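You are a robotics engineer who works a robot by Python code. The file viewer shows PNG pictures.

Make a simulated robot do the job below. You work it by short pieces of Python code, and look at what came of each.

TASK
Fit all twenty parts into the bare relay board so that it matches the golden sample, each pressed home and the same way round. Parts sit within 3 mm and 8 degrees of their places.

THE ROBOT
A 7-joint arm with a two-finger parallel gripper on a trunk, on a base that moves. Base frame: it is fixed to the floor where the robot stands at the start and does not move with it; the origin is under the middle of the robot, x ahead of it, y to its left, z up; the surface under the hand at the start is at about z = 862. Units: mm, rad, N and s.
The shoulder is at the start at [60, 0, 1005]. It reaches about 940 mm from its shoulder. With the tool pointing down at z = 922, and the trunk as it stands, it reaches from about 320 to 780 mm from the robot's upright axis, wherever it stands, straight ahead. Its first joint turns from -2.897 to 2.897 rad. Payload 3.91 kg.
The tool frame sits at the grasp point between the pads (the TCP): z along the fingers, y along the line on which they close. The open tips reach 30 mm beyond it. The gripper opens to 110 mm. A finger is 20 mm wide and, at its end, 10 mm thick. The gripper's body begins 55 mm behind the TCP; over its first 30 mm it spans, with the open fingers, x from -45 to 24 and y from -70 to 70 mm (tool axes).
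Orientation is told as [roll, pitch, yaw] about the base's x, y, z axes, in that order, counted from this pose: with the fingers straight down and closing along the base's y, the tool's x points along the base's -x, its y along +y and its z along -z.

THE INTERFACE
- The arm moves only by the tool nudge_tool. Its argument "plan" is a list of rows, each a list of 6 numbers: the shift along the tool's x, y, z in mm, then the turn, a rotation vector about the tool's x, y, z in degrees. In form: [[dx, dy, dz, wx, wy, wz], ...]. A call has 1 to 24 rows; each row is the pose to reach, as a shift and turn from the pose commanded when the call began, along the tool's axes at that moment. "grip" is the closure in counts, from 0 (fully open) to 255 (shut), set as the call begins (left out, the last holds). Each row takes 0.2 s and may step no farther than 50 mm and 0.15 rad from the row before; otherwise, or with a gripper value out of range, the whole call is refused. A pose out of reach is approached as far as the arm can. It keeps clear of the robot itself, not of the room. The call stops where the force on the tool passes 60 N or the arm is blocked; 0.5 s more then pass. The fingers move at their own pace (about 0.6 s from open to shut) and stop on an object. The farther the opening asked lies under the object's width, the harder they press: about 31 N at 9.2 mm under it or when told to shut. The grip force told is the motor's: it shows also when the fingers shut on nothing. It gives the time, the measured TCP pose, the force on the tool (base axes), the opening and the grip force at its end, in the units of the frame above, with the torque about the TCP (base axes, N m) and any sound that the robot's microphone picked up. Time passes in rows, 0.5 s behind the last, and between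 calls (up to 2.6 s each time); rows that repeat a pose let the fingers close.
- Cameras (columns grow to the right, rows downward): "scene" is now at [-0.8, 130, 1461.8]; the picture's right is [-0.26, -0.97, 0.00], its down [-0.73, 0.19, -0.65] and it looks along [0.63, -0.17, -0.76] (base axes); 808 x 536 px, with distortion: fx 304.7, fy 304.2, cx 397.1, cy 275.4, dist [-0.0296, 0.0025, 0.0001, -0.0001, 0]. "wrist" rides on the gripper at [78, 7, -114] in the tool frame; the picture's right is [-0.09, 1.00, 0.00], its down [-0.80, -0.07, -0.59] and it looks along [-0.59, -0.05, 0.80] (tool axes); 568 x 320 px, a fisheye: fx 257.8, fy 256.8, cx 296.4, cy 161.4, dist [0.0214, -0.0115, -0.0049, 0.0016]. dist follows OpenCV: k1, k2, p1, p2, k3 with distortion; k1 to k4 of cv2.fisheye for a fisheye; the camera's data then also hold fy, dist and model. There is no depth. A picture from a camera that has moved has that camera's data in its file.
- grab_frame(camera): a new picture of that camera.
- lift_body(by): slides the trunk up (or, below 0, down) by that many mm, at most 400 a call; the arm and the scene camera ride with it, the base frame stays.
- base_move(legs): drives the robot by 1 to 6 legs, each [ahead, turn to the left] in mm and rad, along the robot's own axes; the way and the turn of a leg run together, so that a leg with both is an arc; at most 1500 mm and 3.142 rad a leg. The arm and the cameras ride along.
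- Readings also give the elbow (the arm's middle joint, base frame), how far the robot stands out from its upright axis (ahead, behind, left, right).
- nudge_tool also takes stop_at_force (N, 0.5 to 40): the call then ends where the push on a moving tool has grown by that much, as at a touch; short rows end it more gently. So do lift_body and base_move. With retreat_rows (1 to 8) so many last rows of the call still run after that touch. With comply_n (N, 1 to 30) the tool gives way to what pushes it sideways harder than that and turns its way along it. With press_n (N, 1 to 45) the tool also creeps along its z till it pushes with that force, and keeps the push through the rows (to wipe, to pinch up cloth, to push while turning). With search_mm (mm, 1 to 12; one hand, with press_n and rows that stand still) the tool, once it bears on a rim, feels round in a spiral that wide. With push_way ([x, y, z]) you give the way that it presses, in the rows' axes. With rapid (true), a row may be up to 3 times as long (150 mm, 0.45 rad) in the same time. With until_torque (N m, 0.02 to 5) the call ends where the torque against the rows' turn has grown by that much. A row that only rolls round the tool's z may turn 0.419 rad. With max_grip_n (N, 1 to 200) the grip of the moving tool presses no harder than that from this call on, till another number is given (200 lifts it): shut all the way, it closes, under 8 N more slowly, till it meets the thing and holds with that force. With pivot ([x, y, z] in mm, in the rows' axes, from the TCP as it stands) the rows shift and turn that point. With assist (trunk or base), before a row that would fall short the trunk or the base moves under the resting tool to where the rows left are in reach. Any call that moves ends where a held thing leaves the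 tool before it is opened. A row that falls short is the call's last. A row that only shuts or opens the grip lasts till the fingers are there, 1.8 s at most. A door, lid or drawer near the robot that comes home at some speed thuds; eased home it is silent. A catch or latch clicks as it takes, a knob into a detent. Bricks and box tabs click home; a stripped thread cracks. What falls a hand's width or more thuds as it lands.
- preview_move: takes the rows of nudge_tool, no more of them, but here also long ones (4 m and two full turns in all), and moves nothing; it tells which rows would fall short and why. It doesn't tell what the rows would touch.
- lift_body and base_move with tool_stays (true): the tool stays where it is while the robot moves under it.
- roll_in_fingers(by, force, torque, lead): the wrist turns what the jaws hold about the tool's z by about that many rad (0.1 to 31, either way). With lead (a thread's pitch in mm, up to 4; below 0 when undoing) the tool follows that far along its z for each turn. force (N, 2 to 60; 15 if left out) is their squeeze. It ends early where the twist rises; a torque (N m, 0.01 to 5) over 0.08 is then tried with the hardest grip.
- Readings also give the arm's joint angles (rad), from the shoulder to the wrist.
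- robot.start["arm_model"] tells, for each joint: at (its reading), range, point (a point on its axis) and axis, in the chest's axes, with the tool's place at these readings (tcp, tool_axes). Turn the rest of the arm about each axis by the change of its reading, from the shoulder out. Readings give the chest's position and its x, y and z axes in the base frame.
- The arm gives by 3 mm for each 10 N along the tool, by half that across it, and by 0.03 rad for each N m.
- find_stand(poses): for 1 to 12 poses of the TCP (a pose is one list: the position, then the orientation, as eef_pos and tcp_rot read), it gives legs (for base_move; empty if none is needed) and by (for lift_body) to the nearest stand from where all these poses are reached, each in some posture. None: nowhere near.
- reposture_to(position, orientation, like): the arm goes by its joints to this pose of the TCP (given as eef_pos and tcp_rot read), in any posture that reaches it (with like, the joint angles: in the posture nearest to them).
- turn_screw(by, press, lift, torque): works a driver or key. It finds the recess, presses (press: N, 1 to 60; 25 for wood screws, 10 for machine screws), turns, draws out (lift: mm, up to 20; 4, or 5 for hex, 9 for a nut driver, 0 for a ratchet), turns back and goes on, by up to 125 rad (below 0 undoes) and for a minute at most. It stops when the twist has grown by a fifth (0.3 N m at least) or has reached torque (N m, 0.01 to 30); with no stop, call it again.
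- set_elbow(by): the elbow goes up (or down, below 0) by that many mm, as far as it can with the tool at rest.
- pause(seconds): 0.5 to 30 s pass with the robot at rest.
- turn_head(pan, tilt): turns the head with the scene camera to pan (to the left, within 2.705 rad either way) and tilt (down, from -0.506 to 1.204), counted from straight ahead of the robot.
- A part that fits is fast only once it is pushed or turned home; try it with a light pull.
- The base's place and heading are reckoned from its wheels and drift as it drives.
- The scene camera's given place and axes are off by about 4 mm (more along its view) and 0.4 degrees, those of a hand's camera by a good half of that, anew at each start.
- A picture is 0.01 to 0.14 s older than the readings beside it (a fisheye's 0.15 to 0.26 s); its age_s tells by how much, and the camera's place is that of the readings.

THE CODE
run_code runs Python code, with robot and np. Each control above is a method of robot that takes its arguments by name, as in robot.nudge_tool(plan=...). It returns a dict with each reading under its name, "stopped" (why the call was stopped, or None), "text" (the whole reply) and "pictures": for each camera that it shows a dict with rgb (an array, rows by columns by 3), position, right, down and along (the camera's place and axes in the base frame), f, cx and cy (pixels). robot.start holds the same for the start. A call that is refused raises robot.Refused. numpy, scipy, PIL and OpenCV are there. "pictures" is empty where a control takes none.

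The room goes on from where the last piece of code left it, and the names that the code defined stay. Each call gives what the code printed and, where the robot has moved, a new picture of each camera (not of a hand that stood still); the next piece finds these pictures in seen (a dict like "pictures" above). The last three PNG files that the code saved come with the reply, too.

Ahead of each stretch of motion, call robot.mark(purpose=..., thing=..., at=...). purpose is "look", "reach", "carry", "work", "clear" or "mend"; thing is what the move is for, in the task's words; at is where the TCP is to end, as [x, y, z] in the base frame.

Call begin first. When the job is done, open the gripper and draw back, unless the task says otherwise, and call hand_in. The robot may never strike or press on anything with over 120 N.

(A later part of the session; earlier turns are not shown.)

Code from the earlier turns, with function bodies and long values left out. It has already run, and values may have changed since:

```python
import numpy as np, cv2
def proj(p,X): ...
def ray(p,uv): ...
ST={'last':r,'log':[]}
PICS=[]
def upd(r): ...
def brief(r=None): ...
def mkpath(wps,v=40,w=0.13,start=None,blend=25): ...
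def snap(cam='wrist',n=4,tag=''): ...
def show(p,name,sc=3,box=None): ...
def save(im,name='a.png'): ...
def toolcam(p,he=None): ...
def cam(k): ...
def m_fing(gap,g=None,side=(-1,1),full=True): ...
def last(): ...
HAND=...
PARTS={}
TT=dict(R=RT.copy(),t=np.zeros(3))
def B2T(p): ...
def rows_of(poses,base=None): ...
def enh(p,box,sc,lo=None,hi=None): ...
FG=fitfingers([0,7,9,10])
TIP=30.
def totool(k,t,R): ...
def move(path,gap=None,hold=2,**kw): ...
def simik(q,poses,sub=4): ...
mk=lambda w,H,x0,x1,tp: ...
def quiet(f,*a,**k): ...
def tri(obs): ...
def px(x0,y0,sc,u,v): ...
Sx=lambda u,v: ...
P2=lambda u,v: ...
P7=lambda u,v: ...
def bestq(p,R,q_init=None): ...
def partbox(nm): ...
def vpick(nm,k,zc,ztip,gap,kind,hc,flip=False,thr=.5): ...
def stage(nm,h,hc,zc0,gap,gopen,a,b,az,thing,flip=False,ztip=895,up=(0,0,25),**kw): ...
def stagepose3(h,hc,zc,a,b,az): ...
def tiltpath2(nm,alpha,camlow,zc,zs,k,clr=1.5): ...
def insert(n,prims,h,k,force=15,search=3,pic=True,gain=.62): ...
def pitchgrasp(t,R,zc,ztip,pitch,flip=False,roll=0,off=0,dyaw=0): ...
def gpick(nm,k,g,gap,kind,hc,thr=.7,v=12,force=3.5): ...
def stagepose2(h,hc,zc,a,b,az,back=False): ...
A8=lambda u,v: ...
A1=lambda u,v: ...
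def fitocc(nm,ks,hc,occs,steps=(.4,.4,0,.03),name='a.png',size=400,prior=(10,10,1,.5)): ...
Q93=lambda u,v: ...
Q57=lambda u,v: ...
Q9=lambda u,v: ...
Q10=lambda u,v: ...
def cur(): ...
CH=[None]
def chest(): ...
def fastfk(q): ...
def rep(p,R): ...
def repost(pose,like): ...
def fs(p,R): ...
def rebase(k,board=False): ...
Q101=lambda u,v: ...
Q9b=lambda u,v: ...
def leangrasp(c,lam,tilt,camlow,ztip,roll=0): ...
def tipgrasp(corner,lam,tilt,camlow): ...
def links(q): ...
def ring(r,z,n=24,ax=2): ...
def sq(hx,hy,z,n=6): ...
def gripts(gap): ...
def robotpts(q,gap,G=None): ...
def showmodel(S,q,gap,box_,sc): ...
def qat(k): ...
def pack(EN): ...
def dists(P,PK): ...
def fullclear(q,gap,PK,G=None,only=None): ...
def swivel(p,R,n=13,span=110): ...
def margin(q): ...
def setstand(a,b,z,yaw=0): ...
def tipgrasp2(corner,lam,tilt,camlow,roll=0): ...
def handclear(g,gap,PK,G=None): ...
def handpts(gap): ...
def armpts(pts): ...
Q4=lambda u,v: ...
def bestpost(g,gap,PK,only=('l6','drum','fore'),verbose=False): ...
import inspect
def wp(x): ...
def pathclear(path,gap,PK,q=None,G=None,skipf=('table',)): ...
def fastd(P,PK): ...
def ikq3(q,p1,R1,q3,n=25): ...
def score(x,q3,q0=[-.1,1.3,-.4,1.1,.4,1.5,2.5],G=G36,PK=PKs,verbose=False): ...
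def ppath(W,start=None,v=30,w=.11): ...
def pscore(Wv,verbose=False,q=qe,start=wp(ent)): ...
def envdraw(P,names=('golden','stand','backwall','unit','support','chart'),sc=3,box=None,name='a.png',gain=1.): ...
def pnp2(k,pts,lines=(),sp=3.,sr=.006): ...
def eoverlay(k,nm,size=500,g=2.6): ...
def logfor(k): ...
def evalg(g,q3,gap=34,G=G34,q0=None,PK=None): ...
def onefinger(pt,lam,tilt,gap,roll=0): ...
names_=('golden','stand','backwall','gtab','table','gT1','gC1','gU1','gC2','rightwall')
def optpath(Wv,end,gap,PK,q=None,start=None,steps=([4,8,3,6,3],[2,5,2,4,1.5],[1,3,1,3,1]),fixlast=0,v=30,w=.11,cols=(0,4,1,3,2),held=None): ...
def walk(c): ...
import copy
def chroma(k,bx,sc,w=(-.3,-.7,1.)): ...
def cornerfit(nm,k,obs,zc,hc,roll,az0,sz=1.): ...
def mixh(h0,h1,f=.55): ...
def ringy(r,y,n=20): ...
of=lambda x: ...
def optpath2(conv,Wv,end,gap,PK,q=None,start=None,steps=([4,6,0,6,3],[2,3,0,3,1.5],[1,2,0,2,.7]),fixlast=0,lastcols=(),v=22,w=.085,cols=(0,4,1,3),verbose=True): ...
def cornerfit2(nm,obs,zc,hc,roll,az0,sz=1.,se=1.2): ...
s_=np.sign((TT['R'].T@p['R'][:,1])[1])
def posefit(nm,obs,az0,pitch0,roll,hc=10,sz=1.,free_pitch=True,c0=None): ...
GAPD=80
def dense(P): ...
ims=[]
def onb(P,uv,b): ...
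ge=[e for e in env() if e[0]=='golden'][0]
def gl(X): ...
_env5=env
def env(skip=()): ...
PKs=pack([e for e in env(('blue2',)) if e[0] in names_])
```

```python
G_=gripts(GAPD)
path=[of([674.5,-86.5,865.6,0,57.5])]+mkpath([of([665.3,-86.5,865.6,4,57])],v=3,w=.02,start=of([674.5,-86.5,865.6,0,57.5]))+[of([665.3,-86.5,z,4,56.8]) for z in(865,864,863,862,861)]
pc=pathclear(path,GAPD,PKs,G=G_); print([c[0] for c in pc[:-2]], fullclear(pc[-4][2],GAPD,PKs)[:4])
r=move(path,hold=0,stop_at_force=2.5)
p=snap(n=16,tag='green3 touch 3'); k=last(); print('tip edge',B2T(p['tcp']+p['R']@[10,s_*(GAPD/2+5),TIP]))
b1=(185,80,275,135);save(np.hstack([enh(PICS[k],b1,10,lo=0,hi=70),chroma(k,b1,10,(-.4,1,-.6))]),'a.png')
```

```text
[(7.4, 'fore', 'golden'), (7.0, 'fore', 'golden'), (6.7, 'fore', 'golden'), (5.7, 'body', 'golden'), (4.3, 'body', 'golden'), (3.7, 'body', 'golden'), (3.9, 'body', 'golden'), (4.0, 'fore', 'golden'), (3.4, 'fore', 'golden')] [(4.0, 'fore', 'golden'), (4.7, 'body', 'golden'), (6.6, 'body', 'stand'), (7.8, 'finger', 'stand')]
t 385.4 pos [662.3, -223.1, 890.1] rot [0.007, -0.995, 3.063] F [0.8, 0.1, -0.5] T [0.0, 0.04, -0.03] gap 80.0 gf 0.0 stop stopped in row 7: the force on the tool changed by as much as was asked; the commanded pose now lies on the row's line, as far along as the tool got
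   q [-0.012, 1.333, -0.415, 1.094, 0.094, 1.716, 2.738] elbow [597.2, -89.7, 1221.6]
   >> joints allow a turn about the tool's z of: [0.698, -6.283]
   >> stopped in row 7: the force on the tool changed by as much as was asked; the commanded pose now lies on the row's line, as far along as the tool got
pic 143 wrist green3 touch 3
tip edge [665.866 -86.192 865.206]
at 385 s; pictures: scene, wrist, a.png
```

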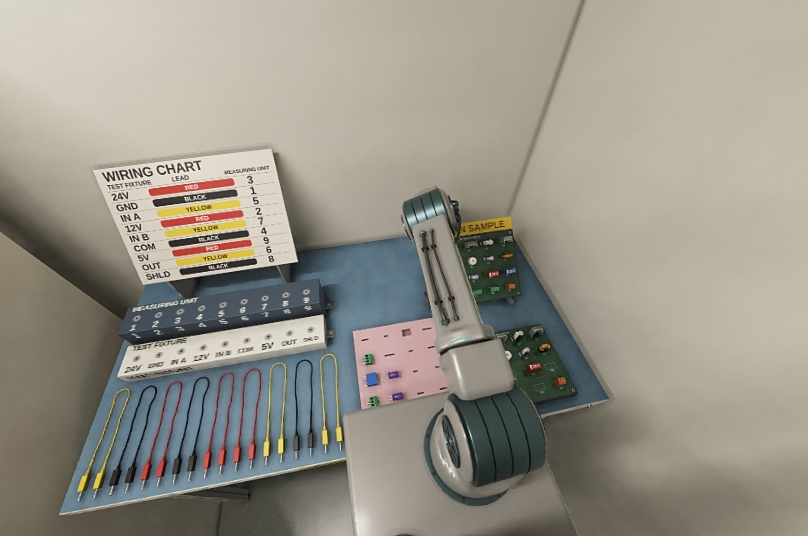

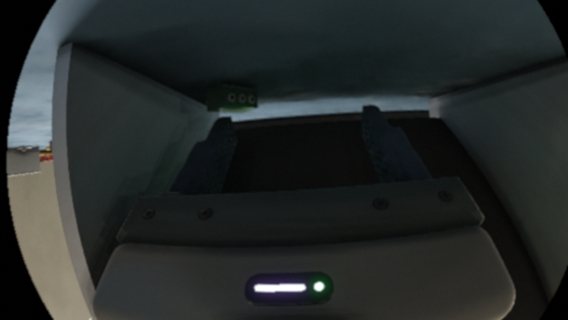

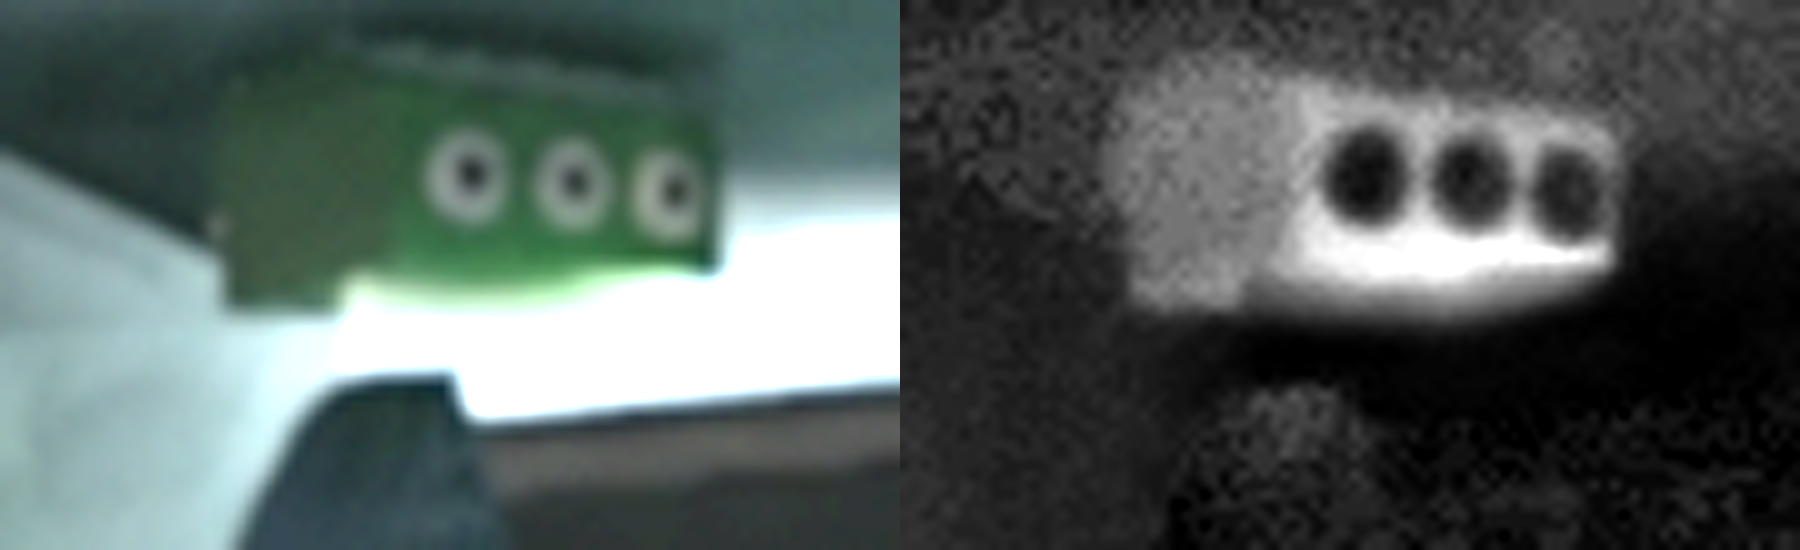

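```python
p0,R0c=cur()
rows=[list(map(float,np.r_[R0c.T@(TT['R']@[0.3,0,-d]),0,0,0])) for d in(1.2,2.4,3.6,4.6,5.6,6.6)]
r=upd(robot.nudge_tool(plan=rows,stop_at_force=2.5)); ST['cmd']=None; brief(r)
p=snap(n=16,tag='green3 touch 4'); k=last(); print('tip edge',B2T(p['tcp']+p['R']@[10,s_*(GAPD/2+5),TIP]))
b1=(185,80,275,135);save(np.hstack([enh(PICS[k],b1,10,lo=0,hi=70),chroma(k,b1,10,(-.4,1,-.6))]),'a.png')
```

```text
t 387.0 pos [662.9, -221.8, 888.0] rot [0.003, -0.996, 3.065] F [-0.4, -0.1, 0.7] T [0.02, 0.02, 0.0] gap 80.0 gf 0.0 stop stopped in row 5: the force on the tool changed by as much as was asked; the commanded pose now lies on the row's line, as far along as the tool got
   q [-0.01, 1.339, -0.414, 1.089, 0.096, 1.716, 2.738] elbow [599.3, -88.3, 1216.3]
   >> joints allow a turn about the tool's z of: [0.698, -6.283]
   >> stopped in row 5: the force on the tool changed by as much as was asked; the commanded pose now lies on the row's line, as far along as the tool got
pic 144 wrist green3 touch 4
tip edge [666.31  -84.738 863.224]
at 387 s; pictures: scene, wrist, a.png
```

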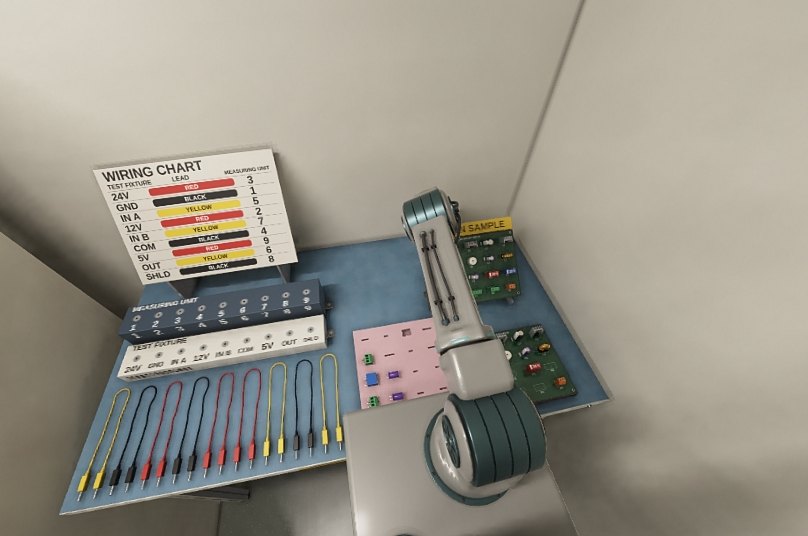

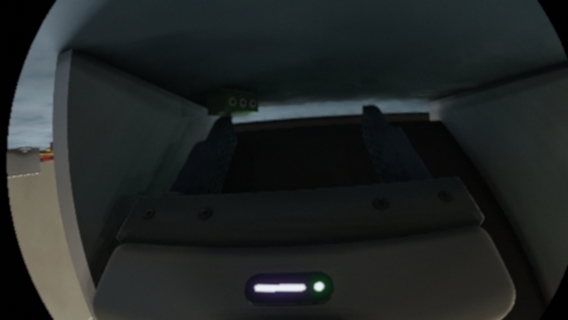

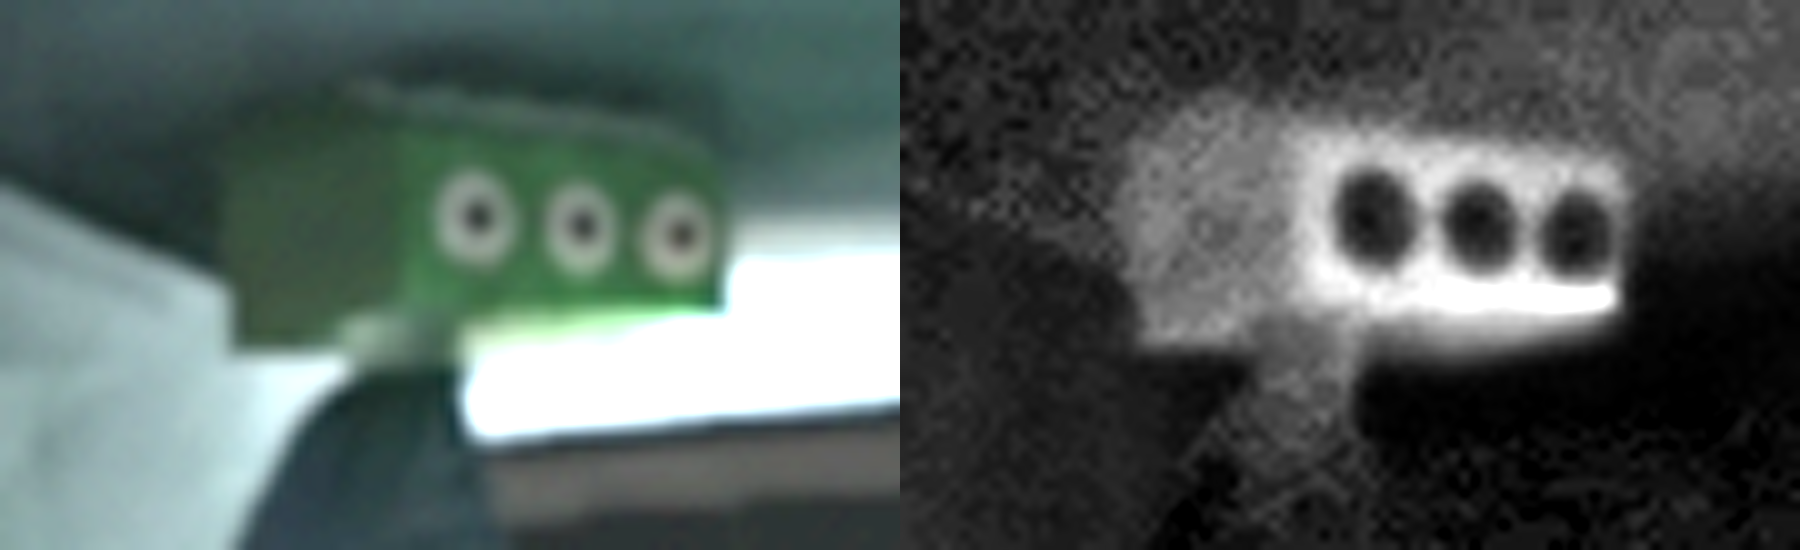

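```python
robot.mark(purpose='work',thing='draw the green terminal block out from under the sample',at=list(map(float,of([712,-128,864,25,42])[0])))
p0,R0c=cur(); z0=863.1
path=[(p0,R0c)]*3+mkpath([of([680,-86,z0,3,55]),of([696,-90,z0,3,51.5])],v=4,w=.02)
pc=pathclear(path,GAPD,PKs); print([c[0] for c in pc[2::2]])
r=upd(robot.nudge_tool(plan=rows_of(path,(p0,R0c)),press_n=4,push_way=list(map(float,R0c.T@[0,0,-1.])))); ST['cmd']=None; brief(r); print('F table',TT['R'].T@np.array(r['force']))
p=snap(n=16,tag='green3 drag2'); k=last(); print('tip edge',B2T(p['tcp']+p['R']@[10,s_*(GAPD/2+5),TIP]))
save(np.hstack([enh(PICS[k],b1,10,lo=0,hi=70),chroma(k,b1,10,(-.4,1,-.6))]),'a.png')
```

```text
[(3.7, 'fore', 'golden'), (6.4, 'body', 'stand'), (8.2, 'body', 'stand'), (10.6, 'body', 'stand'), (12.4, 'body', 'stand')]
t 389.6 pos [688.5, -232.6, 888.1] rot [0.004, -0.901, 3.057] F [-0.4, -0.1, 0.5] T [0.01, 0.05, 0.0] gap 80.0 gf 0.1 stop None
   q [0.014, 1.349, -0.412, 1.002, 0.124, 1.702, 2.745] elbow [598.6, -94.3, 1213.2]
   >> joints allow a turn about the tool's z of: [0.698, -6.283]
F table [-0.382 -0.154  0.5  ]
pic 145 wrist green3 drag2
tip edge [695.92  -91.568 861.524]
at 390 s; pictures: scene, wrist, a.png
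```

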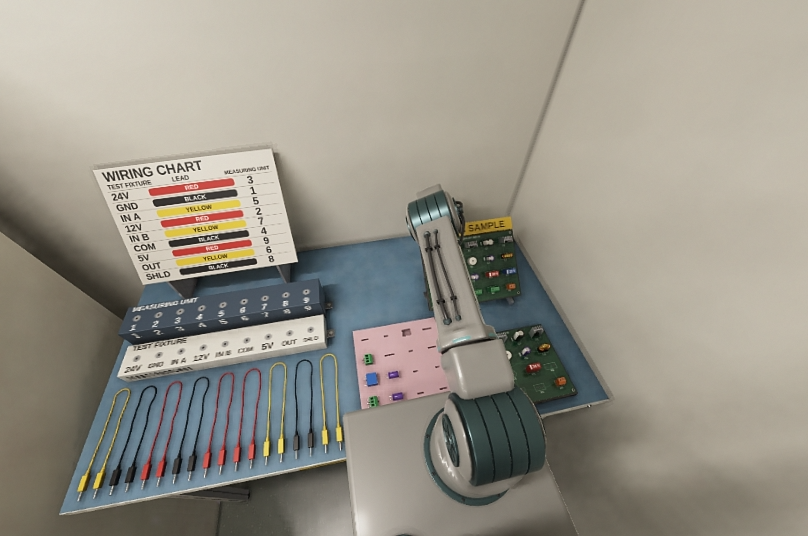

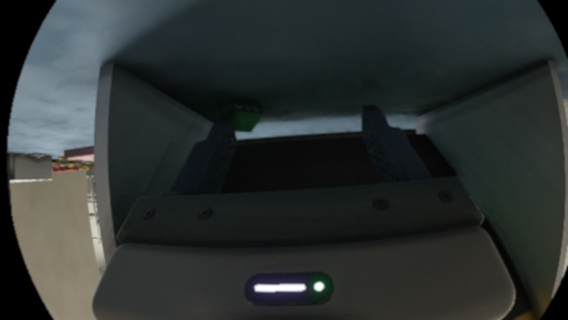

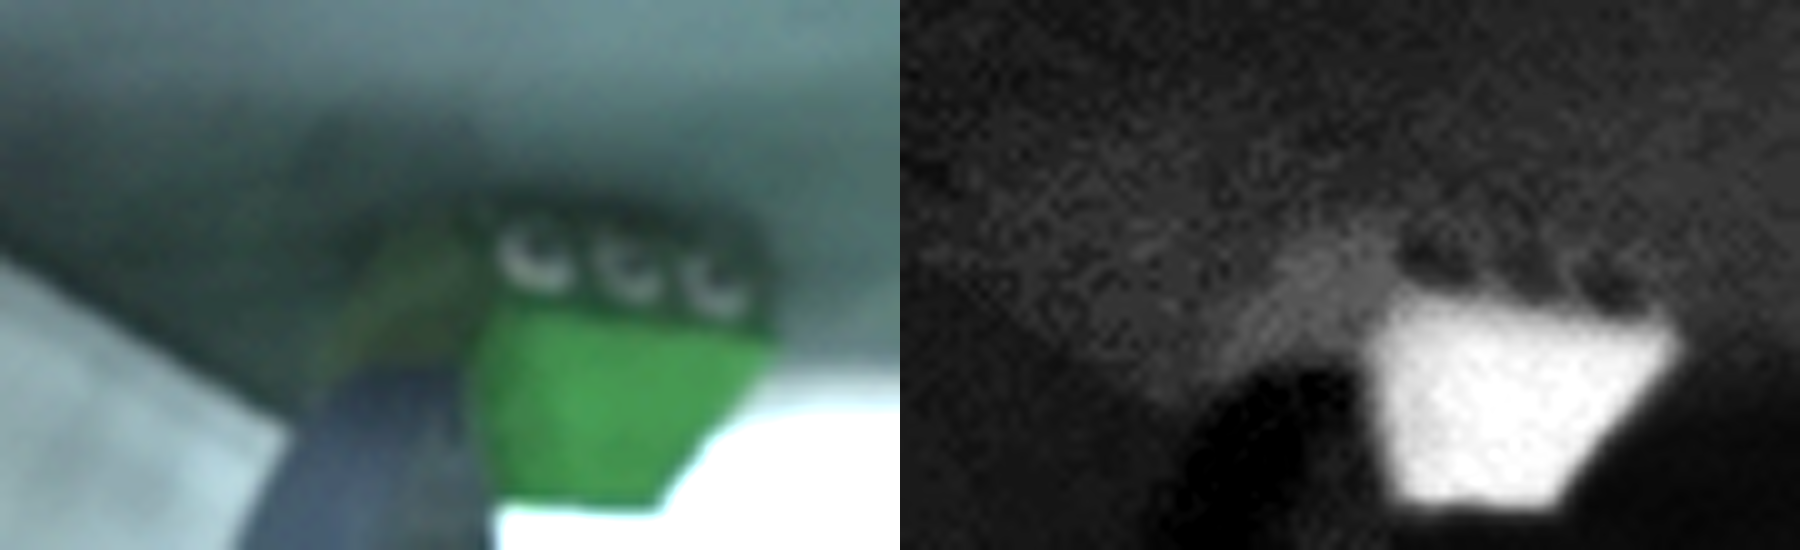

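```python
o145=[((1.5,-7.5,19.3),(540,252)),((1.5,0,19.3),(630,267)),((1.5,7.5,19.3),(717,282)),((6.9,-12.1,19.4),(485,305)),((6.9,12.1,19.4),(782,340)),((6.9,12.1,0.2),(660,512))]
V=posefit('green3',{145:[(X,px(185,80,10,*uv)) for X,uv in o145]},-49,-28,np.pi,sz=1.2); print(V.round(1)); tipped=copy.deepcopy(PARTS['green3'])
o144=[((1.5,-7.5,19.3),(480,217)),((1.5,0,19.3),(583,226)),((1.5,7.5,19.3),(682,236)),((6.9,-12.1,19.4),(400,310)),((6.9,-12.1,0.2),(233,352)),((6.9,12.1,19.4),(726,314))]
V=posefit('green3',{144:[(X,px(185,80,10,*uv)) for X,uv in o144]},-49,0,np.pi,free_pitch=False); Q=PARTS['green3']
t_,R_=totool(144,Q['t'],Q['R']); print('tip flat in part frame',[(R_.T@(np.array([10,s_*(40+d),TIP])-t_)).round(1) for d in(0,6.5)])
PARTS['green3']=tipped
for k in (144,145): 
    save(enh(PICS[k],(40,30,280,220),6,lo=0,hi=70),'a.png' if k==144 else 'b.png')
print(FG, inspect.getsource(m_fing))
```

```text
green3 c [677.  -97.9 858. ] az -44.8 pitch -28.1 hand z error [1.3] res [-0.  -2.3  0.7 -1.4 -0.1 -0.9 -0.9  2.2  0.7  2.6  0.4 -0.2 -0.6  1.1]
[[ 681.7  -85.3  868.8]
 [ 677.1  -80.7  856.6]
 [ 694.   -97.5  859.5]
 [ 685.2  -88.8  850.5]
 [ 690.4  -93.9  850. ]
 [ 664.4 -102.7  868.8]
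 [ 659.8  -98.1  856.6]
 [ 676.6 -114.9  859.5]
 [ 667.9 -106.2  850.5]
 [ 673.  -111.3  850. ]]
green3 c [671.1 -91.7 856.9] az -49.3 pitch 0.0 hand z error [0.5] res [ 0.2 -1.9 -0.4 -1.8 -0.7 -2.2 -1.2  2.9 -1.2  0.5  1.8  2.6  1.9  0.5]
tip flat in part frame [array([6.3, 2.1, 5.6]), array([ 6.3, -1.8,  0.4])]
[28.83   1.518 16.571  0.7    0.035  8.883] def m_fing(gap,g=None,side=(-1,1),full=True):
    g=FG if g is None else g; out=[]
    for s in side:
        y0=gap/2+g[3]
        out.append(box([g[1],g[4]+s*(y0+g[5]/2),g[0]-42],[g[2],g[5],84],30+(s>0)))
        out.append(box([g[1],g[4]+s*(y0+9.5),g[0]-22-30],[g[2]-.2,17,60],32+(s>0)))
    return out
at 390 s; pictures: a.png, b.png
```

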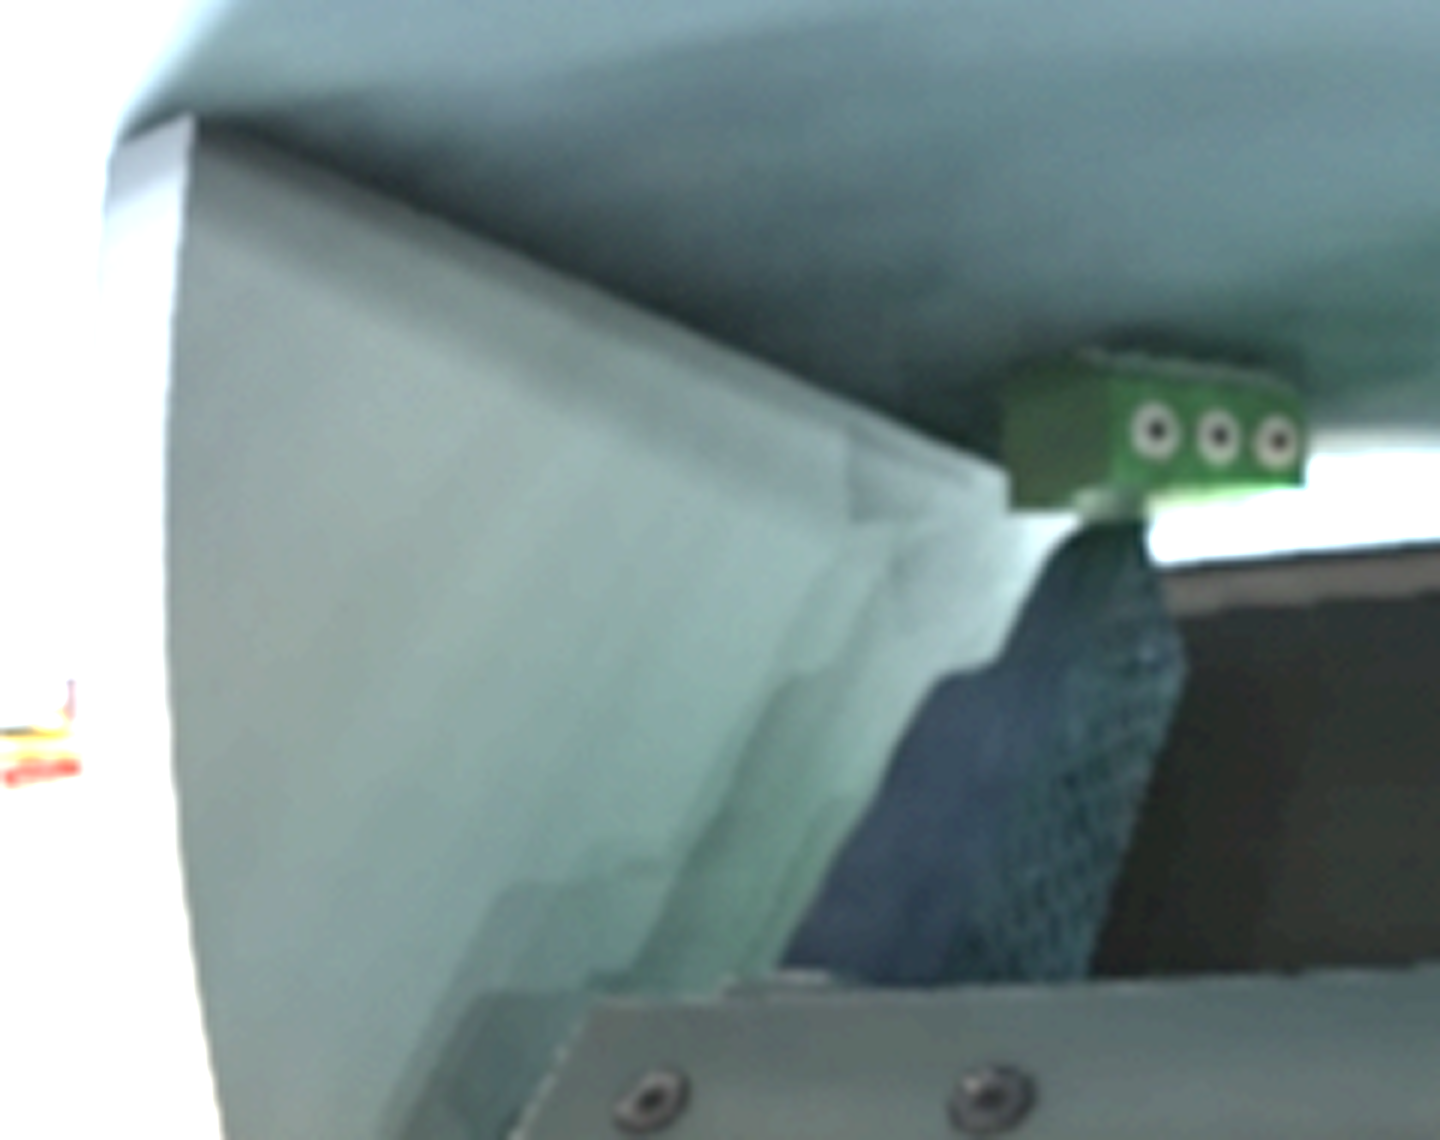

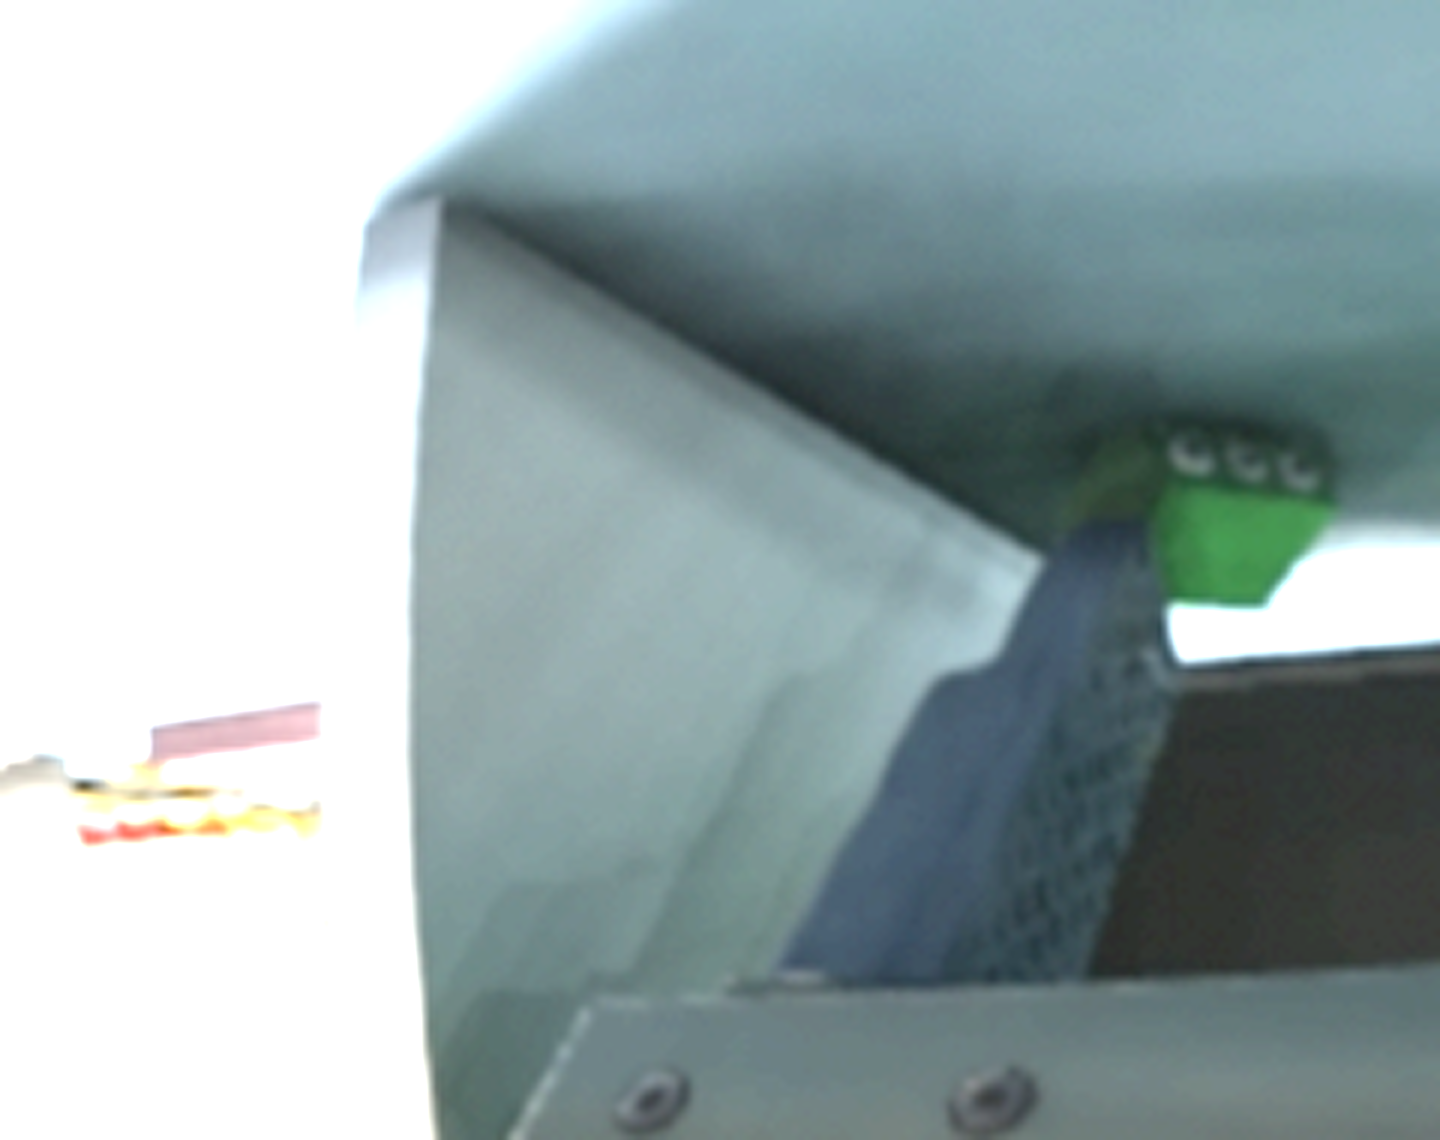

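```python
env=_env5; PKs=pack([e for e in env(('blue2',)) if e[0] in names_])
GAPD=86; G_=gripts(GAPD)
robot.mark(purpose='mend',thing='green terminal block (the fingertip slid off): hook its far edge',at=list(map(float,of([665.7,-79.5,861,0,56.5])[0])))
path=mkpath([of([693,-83,866.3,0,54]),of([674,-79.8,866.3,0,57.8]),of([666,-79.8,864.8,0,58.4])],v=5,w=.03)
pc=pathclear(path,GAPD,PKs,G=G_); print([c[0] for c in pc], fullclear(pc[-1][2],GAPD,PKs)[:5])
r=move(path,gap=GAPD,hold=1,stop_at_force=2.5)
p=snap(n=16,tag='green3 hook hover'); k=last(); print('tip edge',B2T(p['tcp']+p['R']@[10,s_*(GAPD/2+5),TIP]))
save(enh(PICS[k],(100,60,290,220),8,lo=0,hi=80),'a.png')
```

```text
[(10.0, 'body', 'stand'), (9.6, 'body', 'stand'), (9.2, 'body', 'stand'), (8.3, 'body', 'stand'), (7.5, 'body', 'stand'), (6.6, 'body', 'stand'), (6.0, 'body', 'stand'), (3.9, 'fore', 'golden'), (3.1, 'fore', 'golden')] [(3.1, 'fore', 'golden'), (4.5, 'body', 'golden'), (6.0, 'body', 'stand'), (6.0, 'finger', 'stand'), (8.4, 'cam', 'table')]
t 391.7 pos [660.3, -220.2, 888.5] rot [-0.014, -1.012, 3.006] F [-0.7, 1.1, 0.1] T [0.02, 0.0, 0.0] gap 86.0 gf 0.1 stop None
   q [0.009, 1.349, -0.414, 1.077, 0.138, 1.754, 2.768] elbow [597.0, -91.2, 1212.6]
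   >> joints allow a turn about the tool's z of: [0.698, -6.283]
pic 146 wrist green3 hook hover
tip edge [666.395 -78.749 864.474]
at 392 s; pictures: scene, wrist, a.png
```

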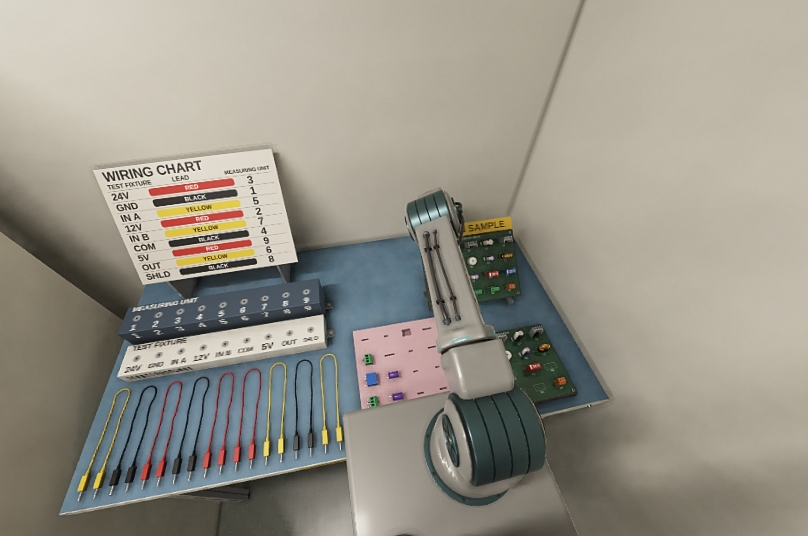

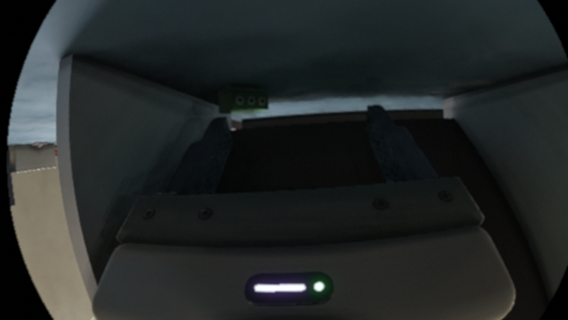

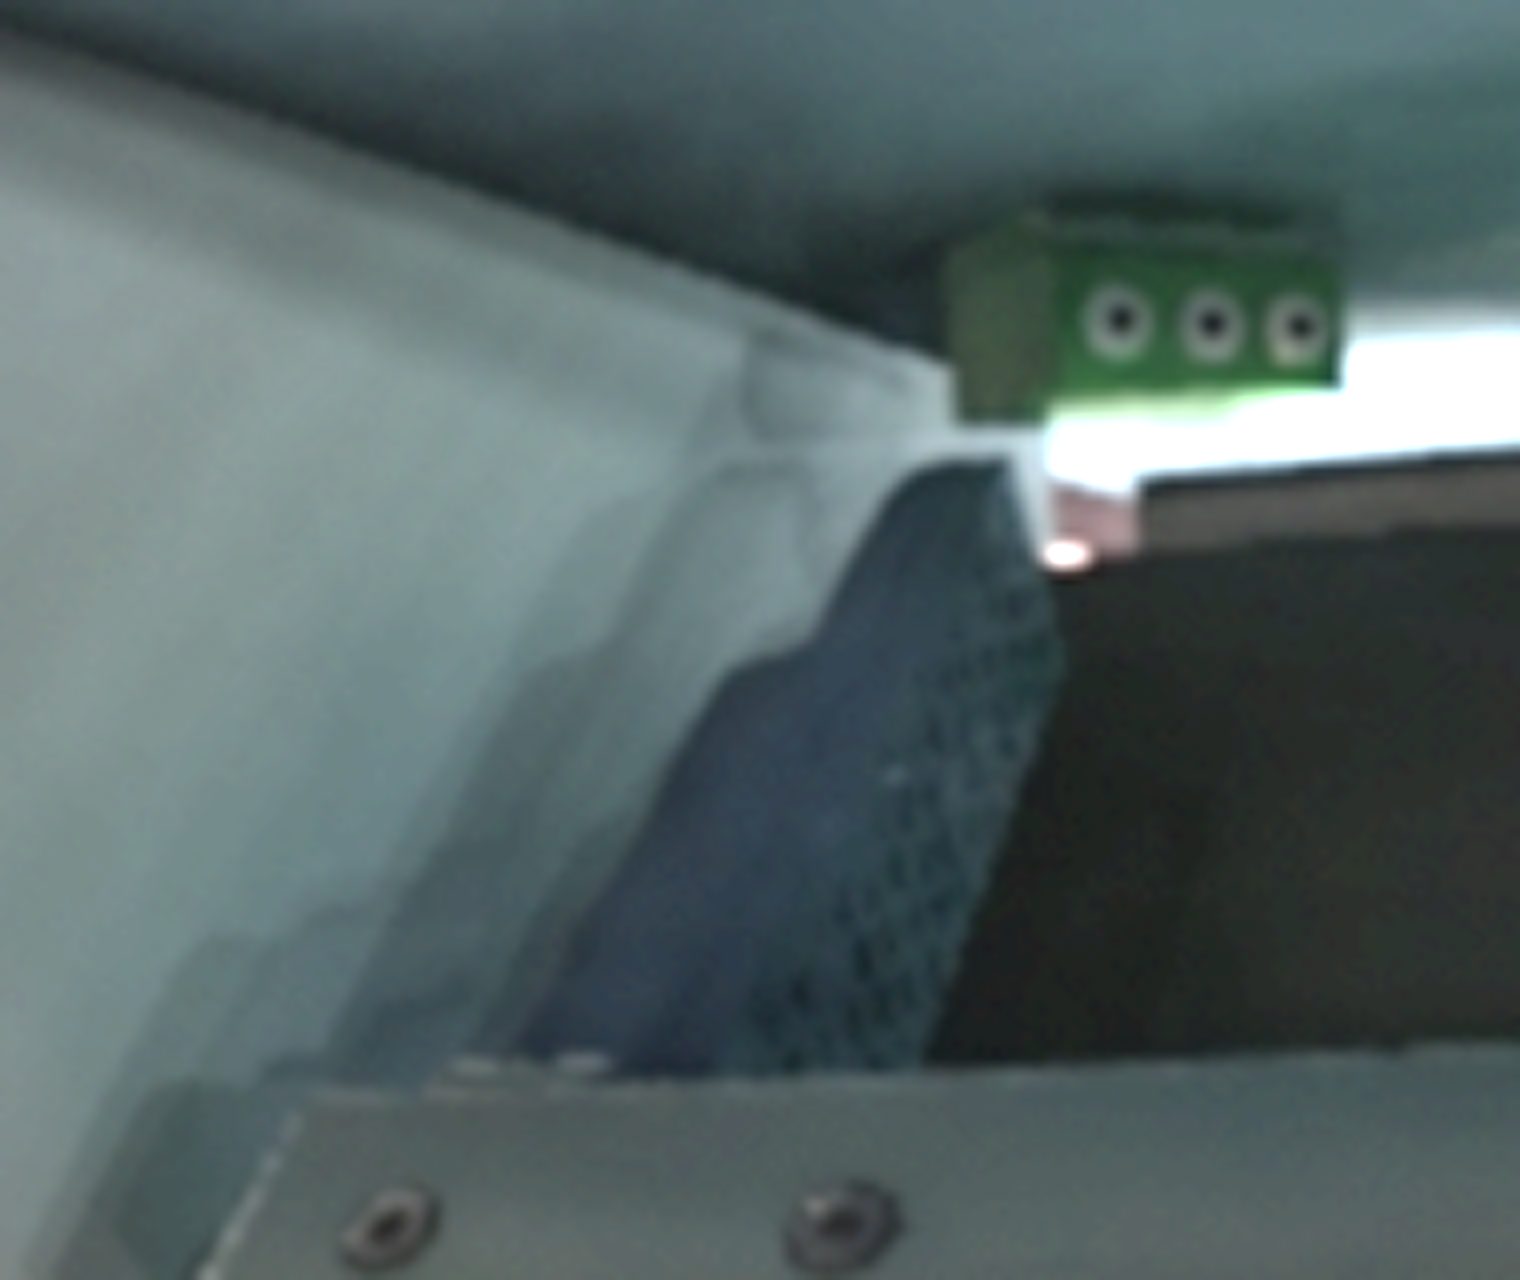

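```python
o146=[((1.5,-7.5,19.3),(1121,319)),((1.5,0,19.3),(1212,323)),((1.5,7.5,19.3),(1299,326)),((6.9,-12.1,19.4),(1055,392)),((6.9,-12.1,0.2),(957,426)),((6.9,12.1,19.4),(1342,388))]
V=posefit('green3',{146:[(X,px(100,60,8,*uv)) for X,uv in o146]},-45,0,np.pi,free_pitch=False,sz=2.); Q=PARTS['green3']; print(V[[0,2,5,7]].round(1))
t_,R_=totool(146,Q['t'],Q['R']); print('tip flat in part frame',[(R_.T@(np.array([10,s_*(43+d),TIP])-t_)).round(1) for d in(0,6.5)])
P=toolcam(PICS[146]); print([ (np.array(proj(P,np.array([x,s_*(43+d),z])))-[100,60]+.5)*8 for x,d,z in((10,0,30),(10,6.5,30),(-10,0,30),(9.8,.7,28.8),(-6.8,.7,28.8))])
```

```text
green3 c [667.3 -94.8 856.9] az -42.8 pitch 0.0 hand z error [0.8] res [ 0.1 -1.5 -0.6 -1.6 -0.9 -1.8 -0.8  2.4 -0.6  0.4  1.1  2.1  2.   0.4]
[[ 668.4  -78.9  863.8]
 [ 682.7  -92.3  863.8]
 [ 651.6  -97.   863.8]
 [ 666.  -110.3  863.8]]
tip flat in part frame [array([ 7.5, -7.4,  1.8]), array([  7.6, -12.2,  -2.6])]
[array([1022.084,  444.151]), array([945.144, 453.122]), array([1075.458,  657.438]), array([1010.701,  454.132]), array([1056.048,  633.196])]
at 392 s; pictures: none, as the robot has not moved
```

```python
qn=np.array(ST['last']['joint angles']); c0_=B2T(chest()[0]); print(c0_)
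safe=of([680,-88,869,0,56.5]); path=mkpath([of([671,-82,866.3,0,58]),safe],v=8,w=.04); pc=pathclear(path,GAPD,PKs,G=G_); print([c[0] for c in pc]); q_=pc[-1][2]
for d in np.arange(5,41,5):
    setstand(c0_[0]+d,c0_[1],c0_[2]); q_=simik(q_,[safe])[0][0]
print(q_.round(2),fullclear(q_,GAPD,PKs)[:4])
for x in ([661,-80,864.5,0,59.6],[661,-80,861.5,0,58.3],[660,-80,861,0,58.3]):
    qq=simik(q_,[of(x)],sub=8)[0][0]; print(x,fullclear(qq,GAPD,PKs)[:5],qq[6].round(2))
CH[0]=None
print([b for b in HAND] if isinstance(HAND,(list,tuple)) else HAND)
```

```text
[ 168.725    5.773 1162.7  ]
[(4.7, 'fore', 'golden'), (6.3, 'body', 'golden'), (7.0, 'body', 'golden'), (7.2, 'body', 'golden')]
[-0.01  1.27 -0.43  1.24  0.12  1.64  2.74] [(7.2, 'body', 'golden'), (14.2, 'body', 'stand'), (14.2, 'finger', 'stand'), (17.9, 'cam', 'table')]
[661, -80, 864.5, 0, 59.6] [(3.4, 'body', 'golden'), (4.7, 'cam', 'table'), (6.2, 'body', 'stand'), (6.2, 'finger', 'stand'), (11.7, 'fore', 'golden')] 2.75
[661, -80, 861.5, 0, 58.3] [(3.6, 'body', 'golden'), (5.3, 'cam', 'table'), (6.2, 'body', 'stand'), (6.2, 'finger', 'stand'), (10.8, 'fore', 'golden')] 2.75
[660, -80, 861, 0, 58.3] [(3.4, 'body', 'golden'), (4.8, 'cam', 'table'), (6.2, 'body', 'stand'), (6.2, 'finger', 'stand'), (10.0, 'fore', 'golden')] 2.75
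[('box', array([-10.5,   0. , -70. ]), array([34.5, 70. , 15. ]), 1, None), ('box', array([  -8.,    0., -103.]), array([37., 65., 20.]), 2, None), ('cyl', array([   0.,    0., -140.]), (42, 20.0, 2), 3, None), ('box', array([  90.,    7., -130.]), array([18., 22., 20.]), 4, None), ('box', array([  55.,    5., -150.]), array([25., 10., 10.]), 5, None)]
at 392 s; pictures: none, as the robot has not moved
```

```python
r=move(path,hold=1)
pb=cur()
r=upd(robot.base_move(legs=[[40,0]],tool_stays=True)); ST['cmd']=None; brief(r); print(B2T(chest()[0]), 'tool moved',(TT['R'].T@(cur()[0]-pb[0])).round(1))
p=snap(n=16,tag='after base move 3'); k=last(); envdraw(cam(k),gain=1.8,name='b.png')
save(enh(PICS[k],(40,30,290,220),6,lo=0,hi=80),'a.png')
```

```text
t 392.9 pos [671.4, -229.7, 894.0] rot [0.015, -0.991, 2.996] F [0.3, -0.4, -0.5] T [0.0, 0.01, 0.04] gap 86.0 gf 0.0 stop None
   q [0.021, 1.36, -0.424, 1.016, 0.131, 1.775, 2.766] elbow [598.9, -99.8, 1208.2]
   >> joints allow a turn about the tool's z of: [0.698, -6.283]
t 394.4 pos [672.7, -229.9, 894.5] rot [0.015, -0.991, 2.996] F [0.1, 0.6, 0.3] T [0.02, 0.01, -0.02] gap 86.0 gf 0.1 stop None
   q [-0.014, 1.274, -0.436, 1.248, 0.126, 1.637, 2.742] elbow [635.8, -88.2, 1241.0]
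[ 208.734    6.373 1162.6  ] tool moved [ 1.3 -0.   0.5]
pic 147 wrist after base move 3
at 394 s; pictures: scene, wrist, b.png, a.png
```

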